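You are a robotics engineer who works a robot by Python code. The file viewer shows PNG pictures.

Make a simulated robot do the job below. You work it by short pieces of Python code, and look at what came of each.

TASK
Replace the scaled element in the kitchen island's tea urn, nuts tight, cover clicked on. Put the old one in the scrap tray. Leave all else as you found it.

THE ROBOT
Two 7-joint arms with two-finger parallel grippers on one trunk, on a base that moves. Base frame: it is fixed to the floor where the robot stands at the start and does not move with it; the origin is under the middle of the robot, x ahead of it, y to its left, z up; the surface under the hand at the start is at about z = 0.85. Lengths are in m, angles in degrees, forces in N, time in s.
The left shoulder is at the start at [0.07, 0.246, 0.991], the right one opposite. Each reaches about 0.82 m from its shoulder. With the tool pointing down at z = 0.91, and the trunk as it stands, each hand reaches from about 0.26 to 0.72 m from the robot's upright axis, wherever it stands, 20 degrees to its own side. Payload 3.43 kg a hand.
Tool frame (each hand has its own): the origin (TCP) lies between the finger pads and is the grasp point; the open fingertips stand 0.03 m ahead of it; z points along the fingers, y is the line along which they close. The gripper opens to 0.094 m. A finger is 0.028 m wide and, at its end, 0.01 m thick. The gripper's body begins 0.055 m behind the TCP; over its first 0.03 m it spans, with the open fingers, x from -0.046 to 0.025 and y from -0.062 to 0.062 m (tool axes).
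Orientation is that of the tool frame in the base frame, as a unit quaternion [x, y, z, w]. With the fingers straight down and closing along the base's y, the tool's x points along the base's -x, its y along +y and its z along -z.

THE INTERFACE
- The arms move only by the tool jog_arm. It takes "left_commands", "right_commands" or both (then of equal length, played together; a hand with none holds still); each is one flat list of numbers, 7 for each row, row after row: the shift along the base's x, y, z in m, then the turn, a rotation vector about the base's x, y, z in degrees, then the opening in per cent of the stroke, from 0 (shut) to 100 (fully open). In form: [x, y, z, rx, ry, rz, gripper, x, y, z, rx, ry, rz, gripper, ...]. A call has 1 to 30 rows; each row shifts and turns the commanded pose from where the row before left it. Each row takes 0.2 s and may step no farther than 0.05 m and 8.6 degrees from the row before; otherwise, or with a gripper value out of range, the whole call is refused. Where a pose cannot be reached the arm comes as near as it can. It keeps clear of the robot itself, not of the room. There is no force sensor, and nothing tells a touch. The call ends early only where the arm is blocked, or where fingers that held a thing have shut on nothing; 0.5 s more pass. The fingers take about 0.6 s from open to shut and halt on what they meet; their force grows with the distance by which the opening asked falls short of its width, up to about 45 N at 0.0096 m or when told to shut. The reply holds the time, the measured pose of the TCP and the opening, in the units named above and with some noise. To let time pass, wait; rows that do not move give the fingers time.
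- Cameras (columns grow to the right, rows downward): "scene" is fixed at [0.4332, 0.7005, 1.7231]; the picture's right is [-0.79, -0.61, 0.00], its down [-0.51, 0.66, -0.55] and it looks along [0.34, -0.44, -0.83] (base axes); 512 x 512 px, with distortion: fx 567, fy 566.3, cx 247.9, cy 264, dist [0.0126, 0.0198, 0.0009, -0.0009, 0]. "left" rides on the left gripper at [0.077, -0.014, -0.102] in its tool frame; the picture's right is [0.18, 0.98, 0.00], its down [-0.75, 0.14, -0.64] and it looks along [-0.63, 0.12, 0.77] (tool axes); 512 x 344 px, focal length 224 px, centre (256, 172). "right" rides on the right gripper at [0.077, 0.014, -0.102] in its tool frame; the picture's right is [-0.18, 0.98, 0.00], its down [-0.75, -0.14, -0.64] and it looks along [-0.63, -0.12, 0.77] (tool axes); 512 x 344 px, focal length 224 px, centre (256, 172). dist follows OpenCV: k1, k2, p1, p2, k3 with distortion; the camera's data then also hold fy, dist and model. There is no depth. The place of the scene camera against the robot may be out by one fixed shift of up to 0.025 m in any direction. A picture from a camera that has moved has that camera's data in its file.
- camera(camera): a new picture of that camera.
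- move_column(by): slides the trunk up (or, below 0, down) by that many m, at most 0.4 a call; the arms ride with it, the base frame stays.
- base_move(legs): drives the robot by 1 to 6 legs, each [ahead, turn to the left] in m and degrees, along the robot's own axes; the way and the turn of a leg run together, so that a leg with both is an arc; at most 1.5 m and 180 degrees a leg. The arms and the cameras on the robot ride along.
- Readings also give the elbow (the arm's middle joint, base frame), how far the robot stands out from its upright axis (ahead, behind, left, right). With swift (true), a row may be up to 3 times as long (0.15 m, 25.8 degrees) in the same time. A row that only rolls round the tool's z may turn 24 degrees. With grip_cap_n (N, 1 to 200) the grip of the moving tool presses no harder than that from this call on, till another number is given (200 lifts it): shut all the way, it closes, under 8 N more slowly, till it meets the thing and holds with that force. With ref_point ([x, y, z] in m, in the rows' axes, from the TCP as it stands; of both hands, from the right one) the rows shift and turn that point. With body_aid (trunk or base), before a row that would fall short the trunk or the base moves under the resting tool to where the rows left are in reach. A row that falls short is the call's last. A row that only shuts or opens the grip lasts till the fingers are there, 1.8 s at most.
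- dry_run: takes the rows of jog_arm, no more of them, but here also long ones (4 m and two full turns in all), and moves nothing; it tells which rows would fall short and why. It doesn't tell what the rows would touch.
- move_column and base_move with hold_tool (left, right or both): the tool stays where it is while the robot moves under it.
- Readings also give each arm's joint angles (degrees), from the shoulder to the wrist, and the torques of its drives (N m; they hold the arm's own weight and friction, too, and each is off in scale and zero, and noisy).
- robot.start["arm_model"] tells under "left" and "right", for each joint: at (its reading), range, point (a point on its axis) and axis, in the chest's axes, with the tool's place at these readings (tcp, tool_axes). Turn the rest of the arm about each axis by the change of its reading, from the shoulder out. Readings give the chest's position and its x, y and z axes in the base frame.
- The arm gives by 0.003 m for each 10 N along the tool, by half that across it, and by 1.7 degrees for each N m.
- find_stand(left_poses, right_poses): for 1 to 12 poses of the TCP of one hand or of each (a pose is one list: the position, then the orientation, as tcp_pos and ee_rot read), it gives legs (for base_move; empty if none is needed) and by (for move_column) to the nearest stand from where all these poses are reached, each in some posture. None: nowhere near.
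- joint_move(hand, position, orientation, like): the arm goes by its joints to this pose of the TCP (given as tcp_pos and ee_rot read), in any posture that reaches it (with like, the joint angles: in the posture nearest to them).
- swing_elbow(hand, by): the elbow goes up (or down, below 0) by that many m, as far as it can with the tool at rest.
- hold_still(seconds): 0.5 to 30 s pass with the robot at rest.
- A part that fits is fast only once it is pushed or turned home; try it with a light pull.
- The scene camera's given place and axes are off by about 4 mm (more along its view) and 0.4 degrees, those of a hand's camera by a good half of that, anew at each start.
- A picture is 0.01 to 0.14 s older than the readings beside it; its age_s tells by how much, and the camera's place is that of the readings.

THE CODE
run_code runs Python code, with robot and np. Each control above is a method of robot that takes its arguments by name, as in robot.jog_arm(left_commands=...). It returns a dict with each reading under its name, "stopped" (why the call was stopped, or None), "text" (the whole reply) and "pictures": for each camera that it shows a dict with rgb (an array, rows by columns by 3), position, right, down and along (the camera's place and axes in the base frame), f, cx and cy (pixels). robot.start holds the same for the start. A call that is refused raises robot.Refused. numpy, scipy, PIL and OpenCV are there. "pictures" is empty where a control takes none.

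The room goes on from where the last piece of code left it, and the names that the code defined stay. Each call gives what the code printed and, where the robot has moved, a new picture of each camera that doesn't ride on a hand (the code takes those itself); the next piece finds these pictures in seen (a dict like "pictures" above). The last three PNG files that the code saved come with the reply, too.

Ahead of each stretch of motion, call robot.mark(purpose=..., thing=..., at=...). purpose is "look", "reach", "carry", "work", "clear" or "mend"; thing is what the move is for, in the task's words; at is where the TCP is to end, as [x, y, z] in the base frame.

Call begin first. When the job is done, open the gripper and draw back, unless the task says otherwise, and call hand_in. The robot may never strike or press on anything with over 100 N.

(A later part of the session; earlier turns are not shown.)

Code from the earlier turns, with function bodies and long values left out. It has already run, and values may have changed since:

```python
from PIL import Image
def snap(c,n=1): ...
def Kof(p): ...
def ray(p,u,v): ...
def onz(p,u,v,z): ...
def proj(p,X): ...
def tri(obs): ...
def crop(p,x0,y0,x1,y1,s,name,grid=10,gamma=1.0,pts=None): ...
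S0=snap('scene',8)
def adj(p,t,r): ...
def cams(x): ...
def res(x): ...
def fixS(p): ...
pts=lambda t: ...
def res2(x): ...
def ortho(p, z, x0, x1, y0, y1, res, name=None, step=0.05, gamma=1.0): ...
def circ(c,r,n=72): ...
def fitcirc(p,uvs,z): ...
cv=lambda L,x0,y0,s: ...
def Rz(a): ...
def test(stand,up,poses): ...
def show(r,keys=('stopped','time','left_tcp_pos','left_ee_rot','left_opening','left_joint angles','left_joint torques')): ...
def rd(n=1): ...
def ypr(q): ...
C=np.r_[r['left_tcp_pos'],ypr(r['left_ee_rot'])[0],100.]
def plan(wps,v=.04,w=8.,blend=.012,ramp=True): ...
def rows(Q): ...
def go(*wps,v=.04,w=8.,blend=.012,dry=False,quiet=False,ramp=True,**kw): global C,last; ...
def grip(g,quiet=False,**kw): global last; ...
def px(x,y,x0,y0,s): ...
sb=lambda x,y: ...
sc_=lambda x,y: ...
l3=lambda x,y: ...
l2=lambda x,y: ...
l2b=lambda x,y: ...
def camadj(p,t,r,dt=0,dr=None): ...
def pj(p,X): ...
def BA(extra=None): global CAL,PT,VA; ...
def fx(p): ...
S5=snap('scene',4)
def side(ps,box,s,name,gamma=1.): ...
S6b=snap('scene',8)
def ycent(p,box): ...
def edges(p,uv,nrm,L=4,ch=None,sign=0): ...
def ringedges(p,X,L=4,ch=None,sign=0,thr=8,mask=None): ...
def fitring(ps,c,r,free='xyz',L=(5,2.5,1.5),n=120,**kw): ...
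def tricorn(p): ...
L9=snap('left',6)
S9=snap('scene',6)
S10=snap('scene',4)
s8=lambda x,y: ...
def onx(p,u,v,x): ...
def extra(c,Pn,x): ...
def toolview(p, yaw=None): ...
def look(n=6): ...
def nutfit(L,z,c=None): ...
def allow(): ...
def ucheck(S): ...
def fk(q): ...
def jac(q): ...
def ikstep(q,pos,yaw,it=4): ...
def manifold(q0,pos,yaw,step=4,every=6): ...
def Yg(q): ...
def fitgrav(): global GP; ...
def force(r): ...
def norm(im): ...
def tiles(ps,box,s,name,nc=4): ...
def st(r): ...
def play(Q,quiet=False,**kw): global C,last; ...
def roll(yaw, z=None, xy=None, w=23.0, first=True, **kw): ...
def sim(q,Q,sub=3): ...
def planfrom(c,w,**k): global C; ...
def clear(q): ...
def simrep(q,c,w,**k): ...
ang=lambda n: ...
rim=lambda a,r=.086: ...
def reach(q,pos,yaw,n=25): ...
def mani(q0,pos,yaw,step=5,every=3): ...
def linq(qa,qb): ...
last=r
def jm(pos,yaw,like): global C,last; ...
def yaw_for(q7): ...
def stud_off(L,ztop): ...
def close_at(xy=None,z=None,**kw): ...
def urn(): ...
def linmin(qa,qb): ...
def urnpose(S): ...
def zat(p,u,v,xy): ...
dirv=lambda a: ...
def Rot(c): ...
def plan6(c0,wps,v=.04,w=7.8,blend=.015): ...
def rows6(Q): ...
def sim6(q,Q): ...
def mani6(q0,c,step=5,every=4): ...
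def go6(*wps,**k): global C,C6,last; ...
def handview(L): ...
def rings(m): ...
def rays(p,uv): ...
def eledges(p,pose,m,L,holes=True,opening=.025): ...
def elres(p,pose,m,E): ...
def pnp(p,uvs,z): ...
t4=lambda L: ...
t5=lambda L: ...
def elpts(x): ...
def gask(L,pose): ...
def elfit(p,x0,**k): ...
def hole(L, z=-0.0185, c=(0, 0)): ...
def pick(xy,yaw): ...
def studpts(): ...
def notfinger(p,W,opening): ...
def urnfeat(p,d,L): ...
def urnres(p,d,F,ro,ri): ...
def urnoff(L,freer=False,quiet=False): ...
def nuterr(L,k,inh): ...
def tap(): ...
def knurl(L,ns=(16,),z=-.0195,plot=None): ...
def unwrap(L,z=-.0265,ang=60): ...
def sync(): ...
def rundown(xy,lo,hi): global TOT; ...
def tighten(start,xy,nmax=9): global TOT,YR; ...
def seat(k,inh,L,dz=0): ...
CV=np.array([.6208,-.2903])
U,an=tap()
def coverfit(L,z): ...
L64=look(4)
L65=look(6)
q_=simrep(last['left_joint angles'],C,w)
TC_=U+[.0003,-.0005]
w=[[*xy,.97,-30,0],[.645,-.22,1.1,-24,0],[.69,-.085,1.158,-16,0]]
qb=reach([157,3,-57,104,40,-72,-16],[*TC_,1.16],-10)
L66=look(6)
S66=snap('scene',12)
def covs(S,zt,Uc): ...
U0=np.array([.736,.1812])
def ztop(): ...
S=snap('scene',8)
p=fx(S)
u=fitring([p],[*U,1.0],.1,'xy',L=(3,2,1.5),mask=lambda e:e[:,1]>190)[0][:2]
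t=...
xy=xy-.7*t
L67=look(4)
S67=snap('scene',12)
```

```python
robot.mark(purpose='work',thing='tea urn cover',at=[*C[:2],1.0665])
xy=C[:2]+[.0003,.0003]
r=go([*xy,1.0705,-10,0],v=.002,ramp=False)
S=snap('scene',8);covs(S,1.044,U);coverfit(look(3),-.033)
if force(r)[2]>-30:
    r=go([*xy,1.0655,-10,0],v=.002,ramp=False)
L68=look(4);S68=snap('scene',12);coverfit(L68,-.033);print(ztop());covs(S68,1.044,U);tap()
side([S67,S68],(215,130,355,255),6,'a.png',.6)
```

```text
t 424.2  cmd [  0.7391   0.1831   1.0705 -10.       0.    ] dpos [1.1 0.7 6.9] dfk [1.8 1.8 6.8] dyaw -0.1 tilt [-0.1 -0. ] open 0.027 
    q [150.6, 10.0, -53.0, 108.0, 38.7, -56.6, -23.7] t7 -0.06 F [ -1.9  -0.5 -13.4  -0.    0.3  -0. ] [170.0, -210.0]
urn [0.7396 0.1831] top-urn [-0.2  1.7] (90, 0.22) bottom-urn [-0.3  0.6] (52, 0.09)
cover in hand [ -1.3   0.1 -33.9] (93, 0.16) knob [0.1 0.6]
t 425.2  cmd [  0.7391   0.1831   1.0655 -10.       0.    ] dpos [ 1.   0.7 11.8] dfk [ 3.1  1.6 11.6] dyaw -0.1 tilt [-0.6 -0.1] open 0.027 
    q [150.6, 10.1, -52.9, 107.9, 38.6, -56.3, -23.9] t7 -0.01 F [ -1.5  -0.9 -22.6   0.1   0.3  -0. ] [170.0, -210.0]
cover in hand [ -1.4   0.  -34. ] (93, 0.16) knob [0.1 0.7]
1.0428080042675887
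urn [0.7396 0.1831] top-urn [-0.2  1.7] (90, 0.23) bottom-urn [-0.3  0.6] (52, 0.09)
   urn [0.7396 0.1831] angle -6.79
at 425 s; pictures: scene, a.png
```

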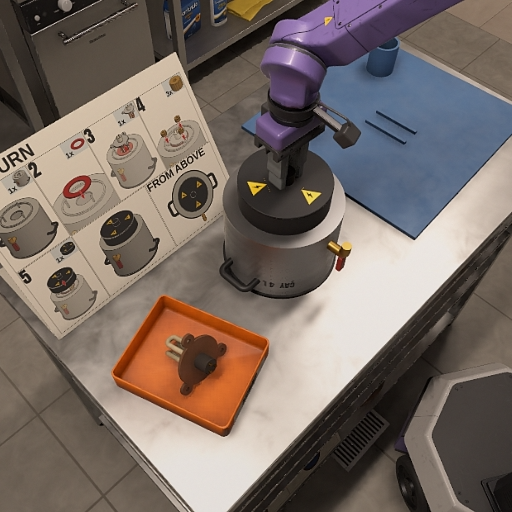

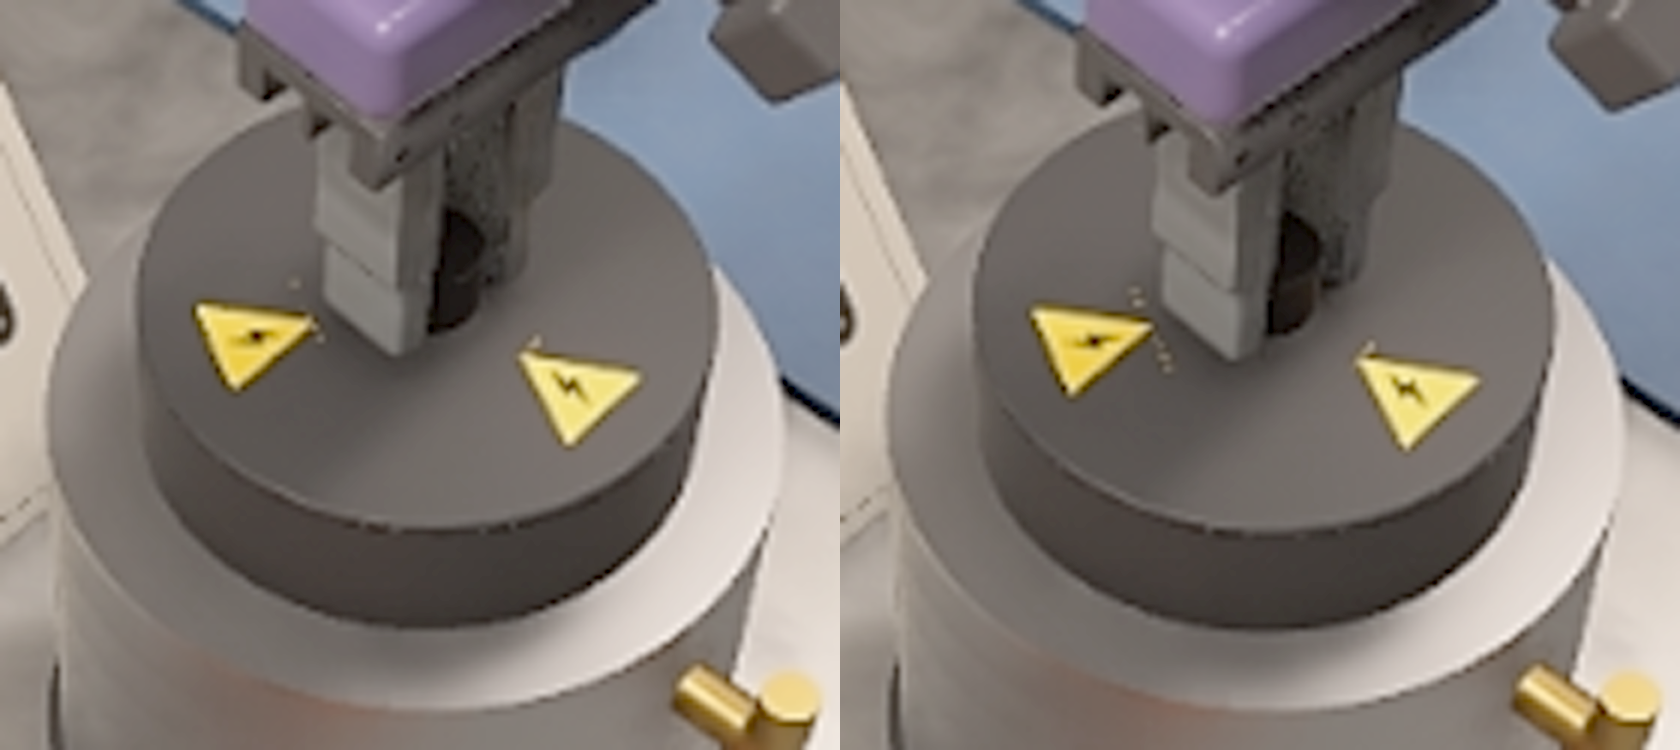

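```python
robot.mark(purpose='work',thing='tea urn cover',at=[*C[:2],1.0798])
xy=C[:2]+[.0005,.0004]
r=go([*xy,1.0797,-10,0],v=.004)
L69=look(4);S69=snap('scene',12);coverfit(L69,-.033);print(ztop());covs(S69,1.044,U);tap()
side([S68,S69],(215,130,355,305),5,'a.png',.6)
```

```text
t 426.5  cmd [  0.7396   0.1835   1.0797 -10.       0.    ] dpos [ 0.5  0.3 -2.4] dfk [-0.2  0.8  0.1] dyaw -0.2 tilt [-0.6 -0.1] open 0.027 
    q [150.7, 9.2, -53.4, 108.6, 39.6, -56.6, -24.5] t7 0.04 F [-1.   2.3  5.4  0.1  0.1  0.1] [170.0, -210.0]
cover in hand [ -1.4  -0.  -33.9] (94, 0.16) knob [0.1 0.6]
1.0441610120314386
urn [0.7396 0.1831] top-urn [-0.2  1.8] (89, 0.21) bottom-urn [-0.3  0.6] (52, 0.1)
   urn [0.7396 0.1831] angle -6.80
at 427 s; pictures: scene, a.png
```

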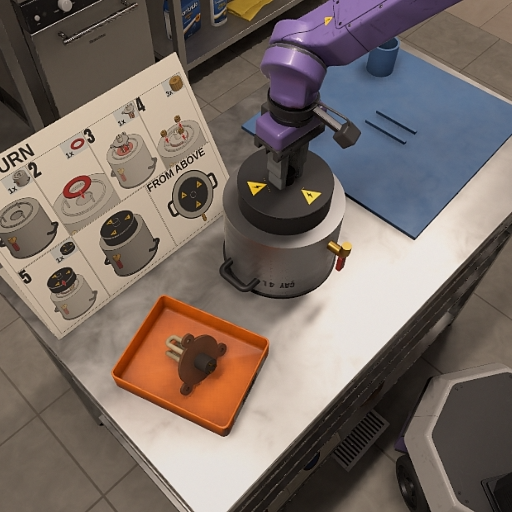

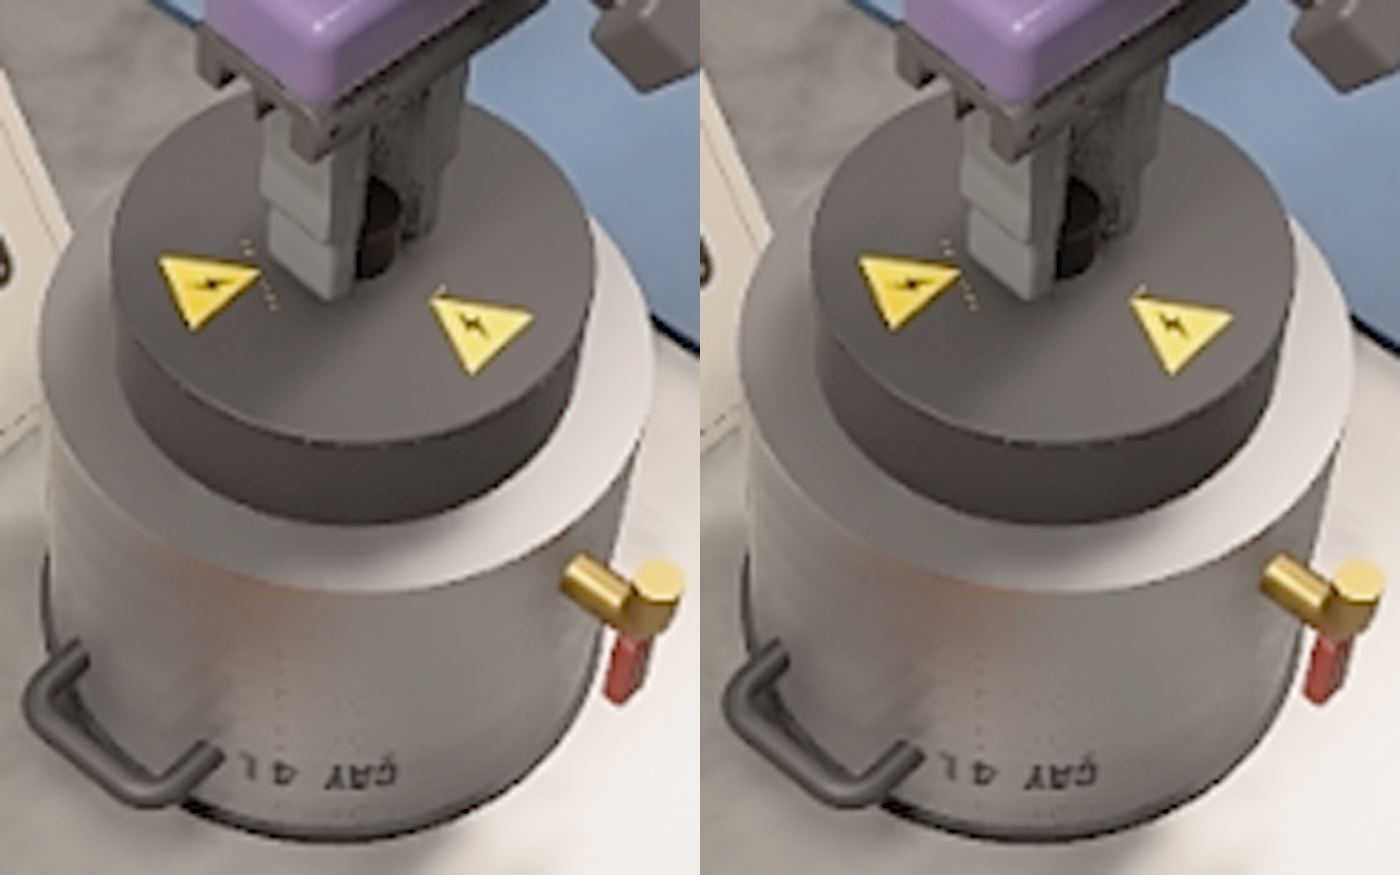

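```python
robot.mark(purpose='clear',thing='tea urn cover',at=[.64,.10,1.19])
a=C.copy();a[2]=1.0768;a[1]-=.0003;b=a.copy();b[4]=48
play([C,a,a,b])
w=[[*C[:2],1.125,-10,55],[.64,.10,1.19,-10,100]]
go(*w,dry=True);go(*w)
S70=snap('scene',12);L70=look(4);covs(S70,1.044,U);covs(S0,1.044,U0);tap()
side([S0,S70],(0,0,512,512),1.7,'a.png');side([S0,S70],(210,130,365,305),5,'b.png',.6)
d=np.abs(S70['rgb'].astype(int)-S0['rgb']).max(-1);Image.fromarray(np.clip(d*3,0,255).astype(np.uint8)).resize((900,900)).save('c.png')
```

```text
t 427.6  cmd [  0.7396   0.1832   1.0768 -10.      48.    ] dpos [1.3 2.  0.7] dfk [0.3 1.5 2.8] dyaw -0.2 tilt [ 0.  -0.2] open 0.0449 
    q [150.6, 9.6, -53.4, 108.1, 39.6, -57.3, -24.3] t7 -0.01 F [ 0.5  0.3  1.  -0.2  0.2  0. ] [170.0, -210.0]
every row is in reach
t 429.5  cmd [  0.64   0.1    1.19 -10.   100.  ] dpos [ 0.8 -0.5 -0.6] dfk [-0.9  0.3  0.9] dyaw -0.2 tilt [ 0.1 -0.1] open 0.0938 
    q [169.0, -19.3, -49.3, 125.6, 44.5, -75.4, -9.6] t7 -0.01 F [ 0.4 -0.2  0.5 -0.   0.2  0. ] [160.0, 0.0]
urn [0.7396 0.1831] top-urn [-0.5  1.2] (92, 0.42) bottom-urn [-0.3  0.6] (52, 0.1)
urn [0.7363 0.1823] top-urn [-0.2  1. ] (93, 0.35) bottom-urn [-0.3  0.4] (53, 0.1)
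   urn [0.7396 0.1831] angle -6.81
at 429 s; pictures: scene, a.png, b.png, c.png
```

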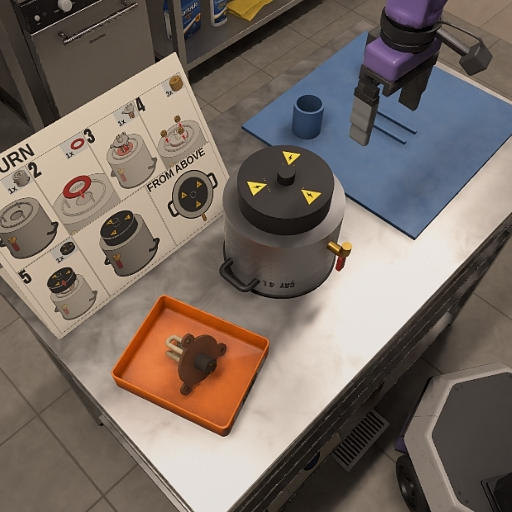

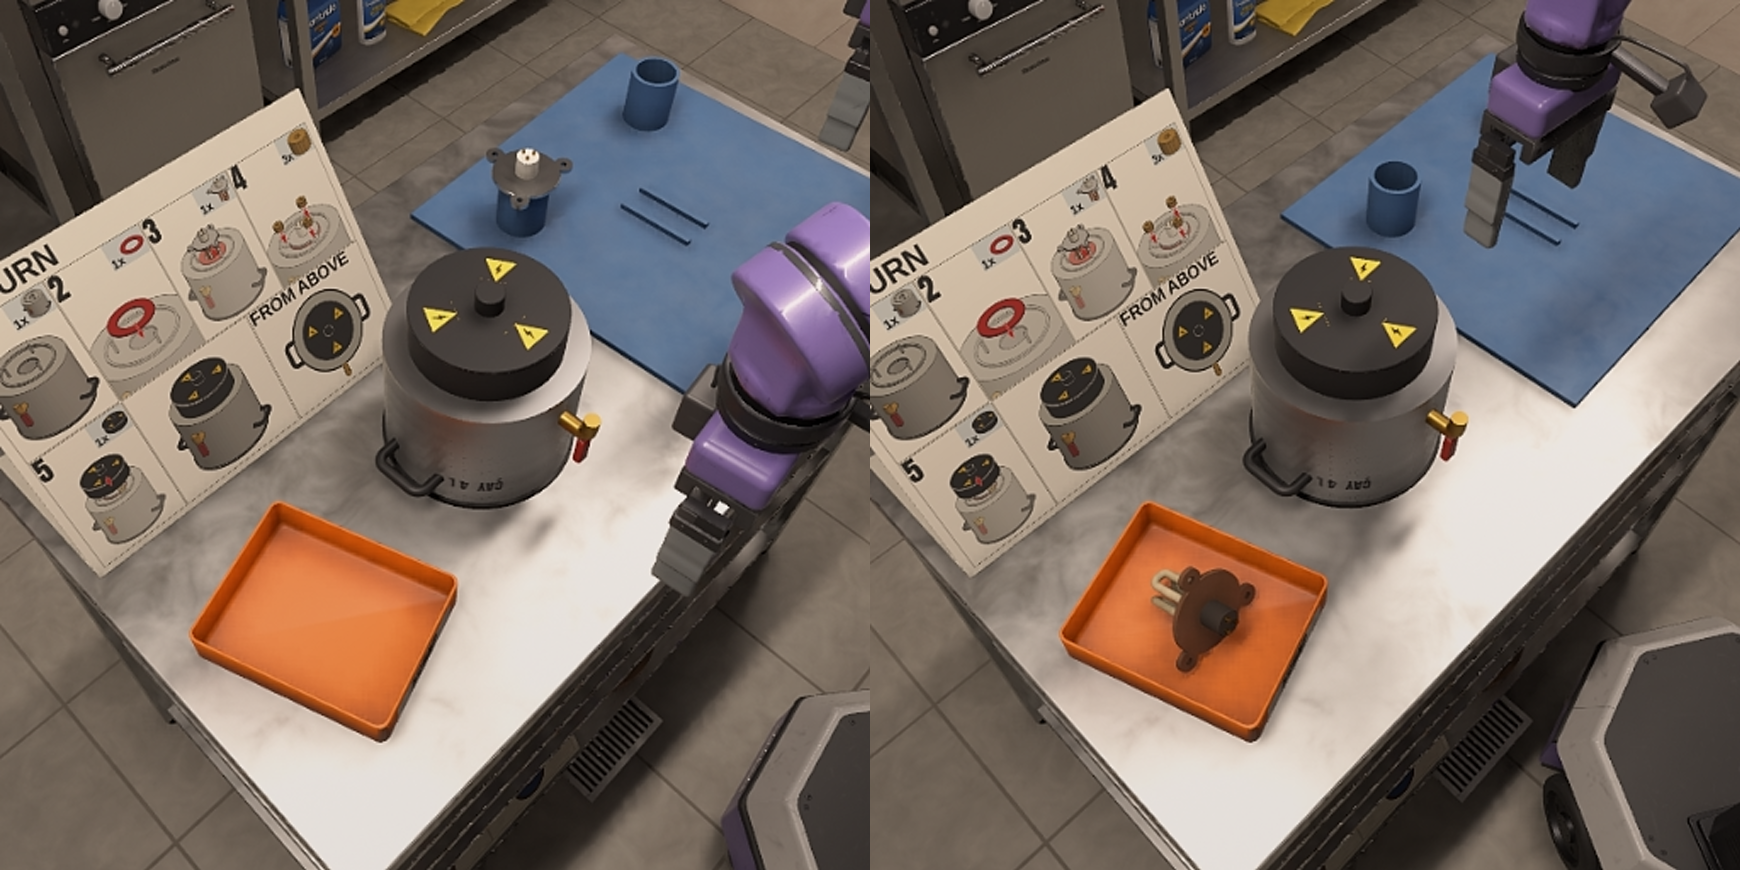

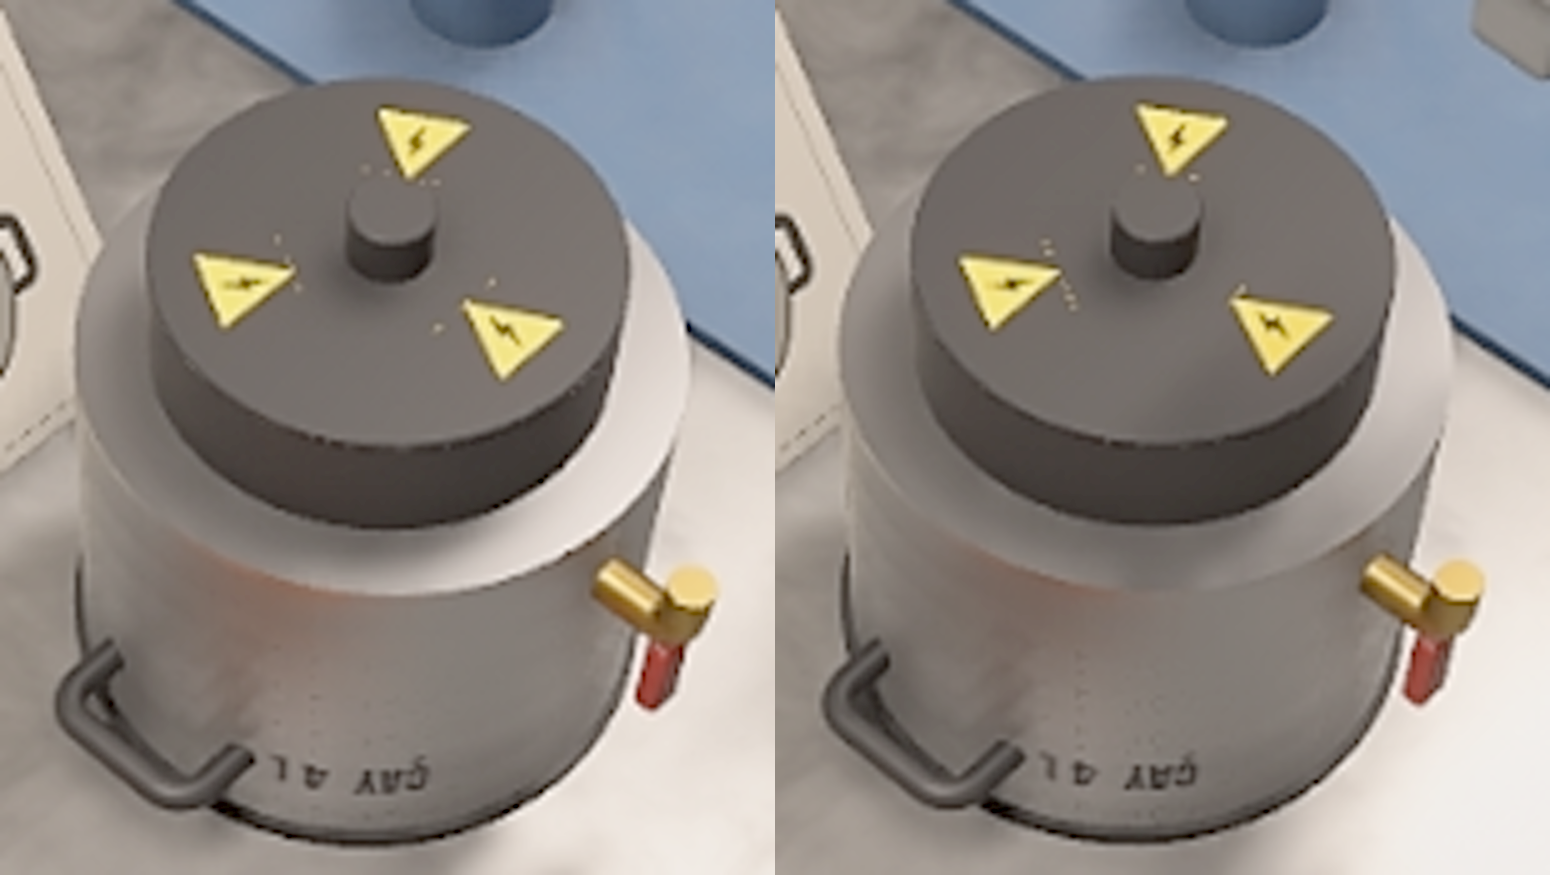

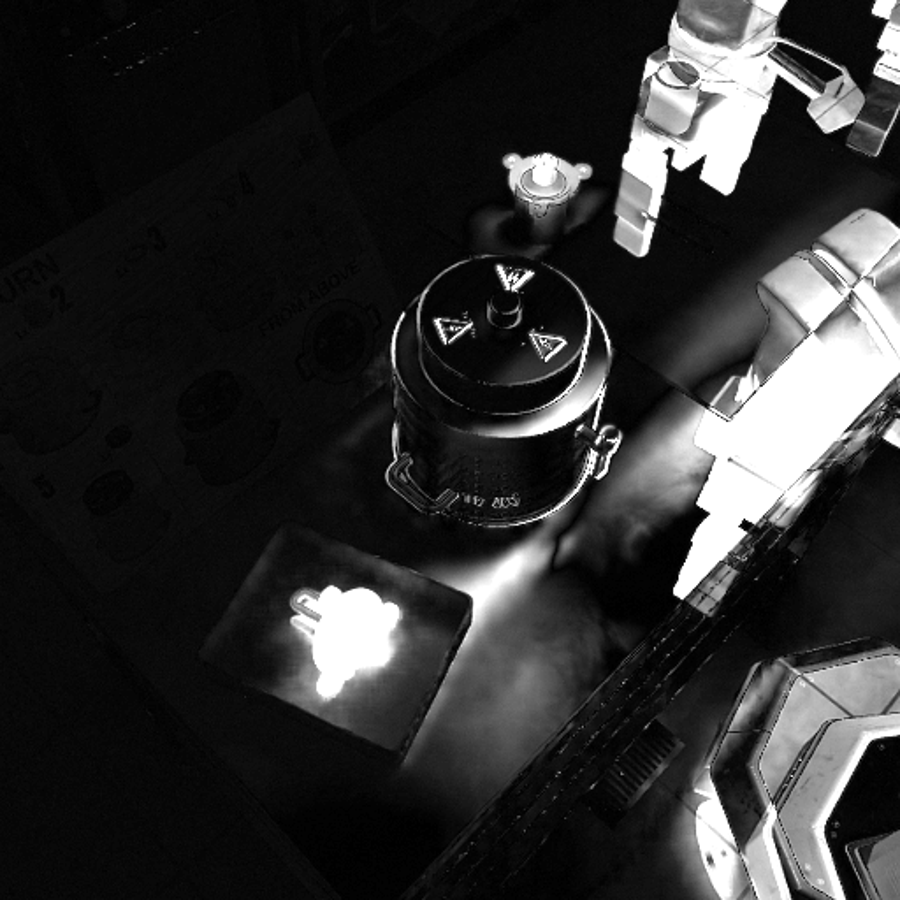

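Request:
hand_in()

```text
Handed in.
```

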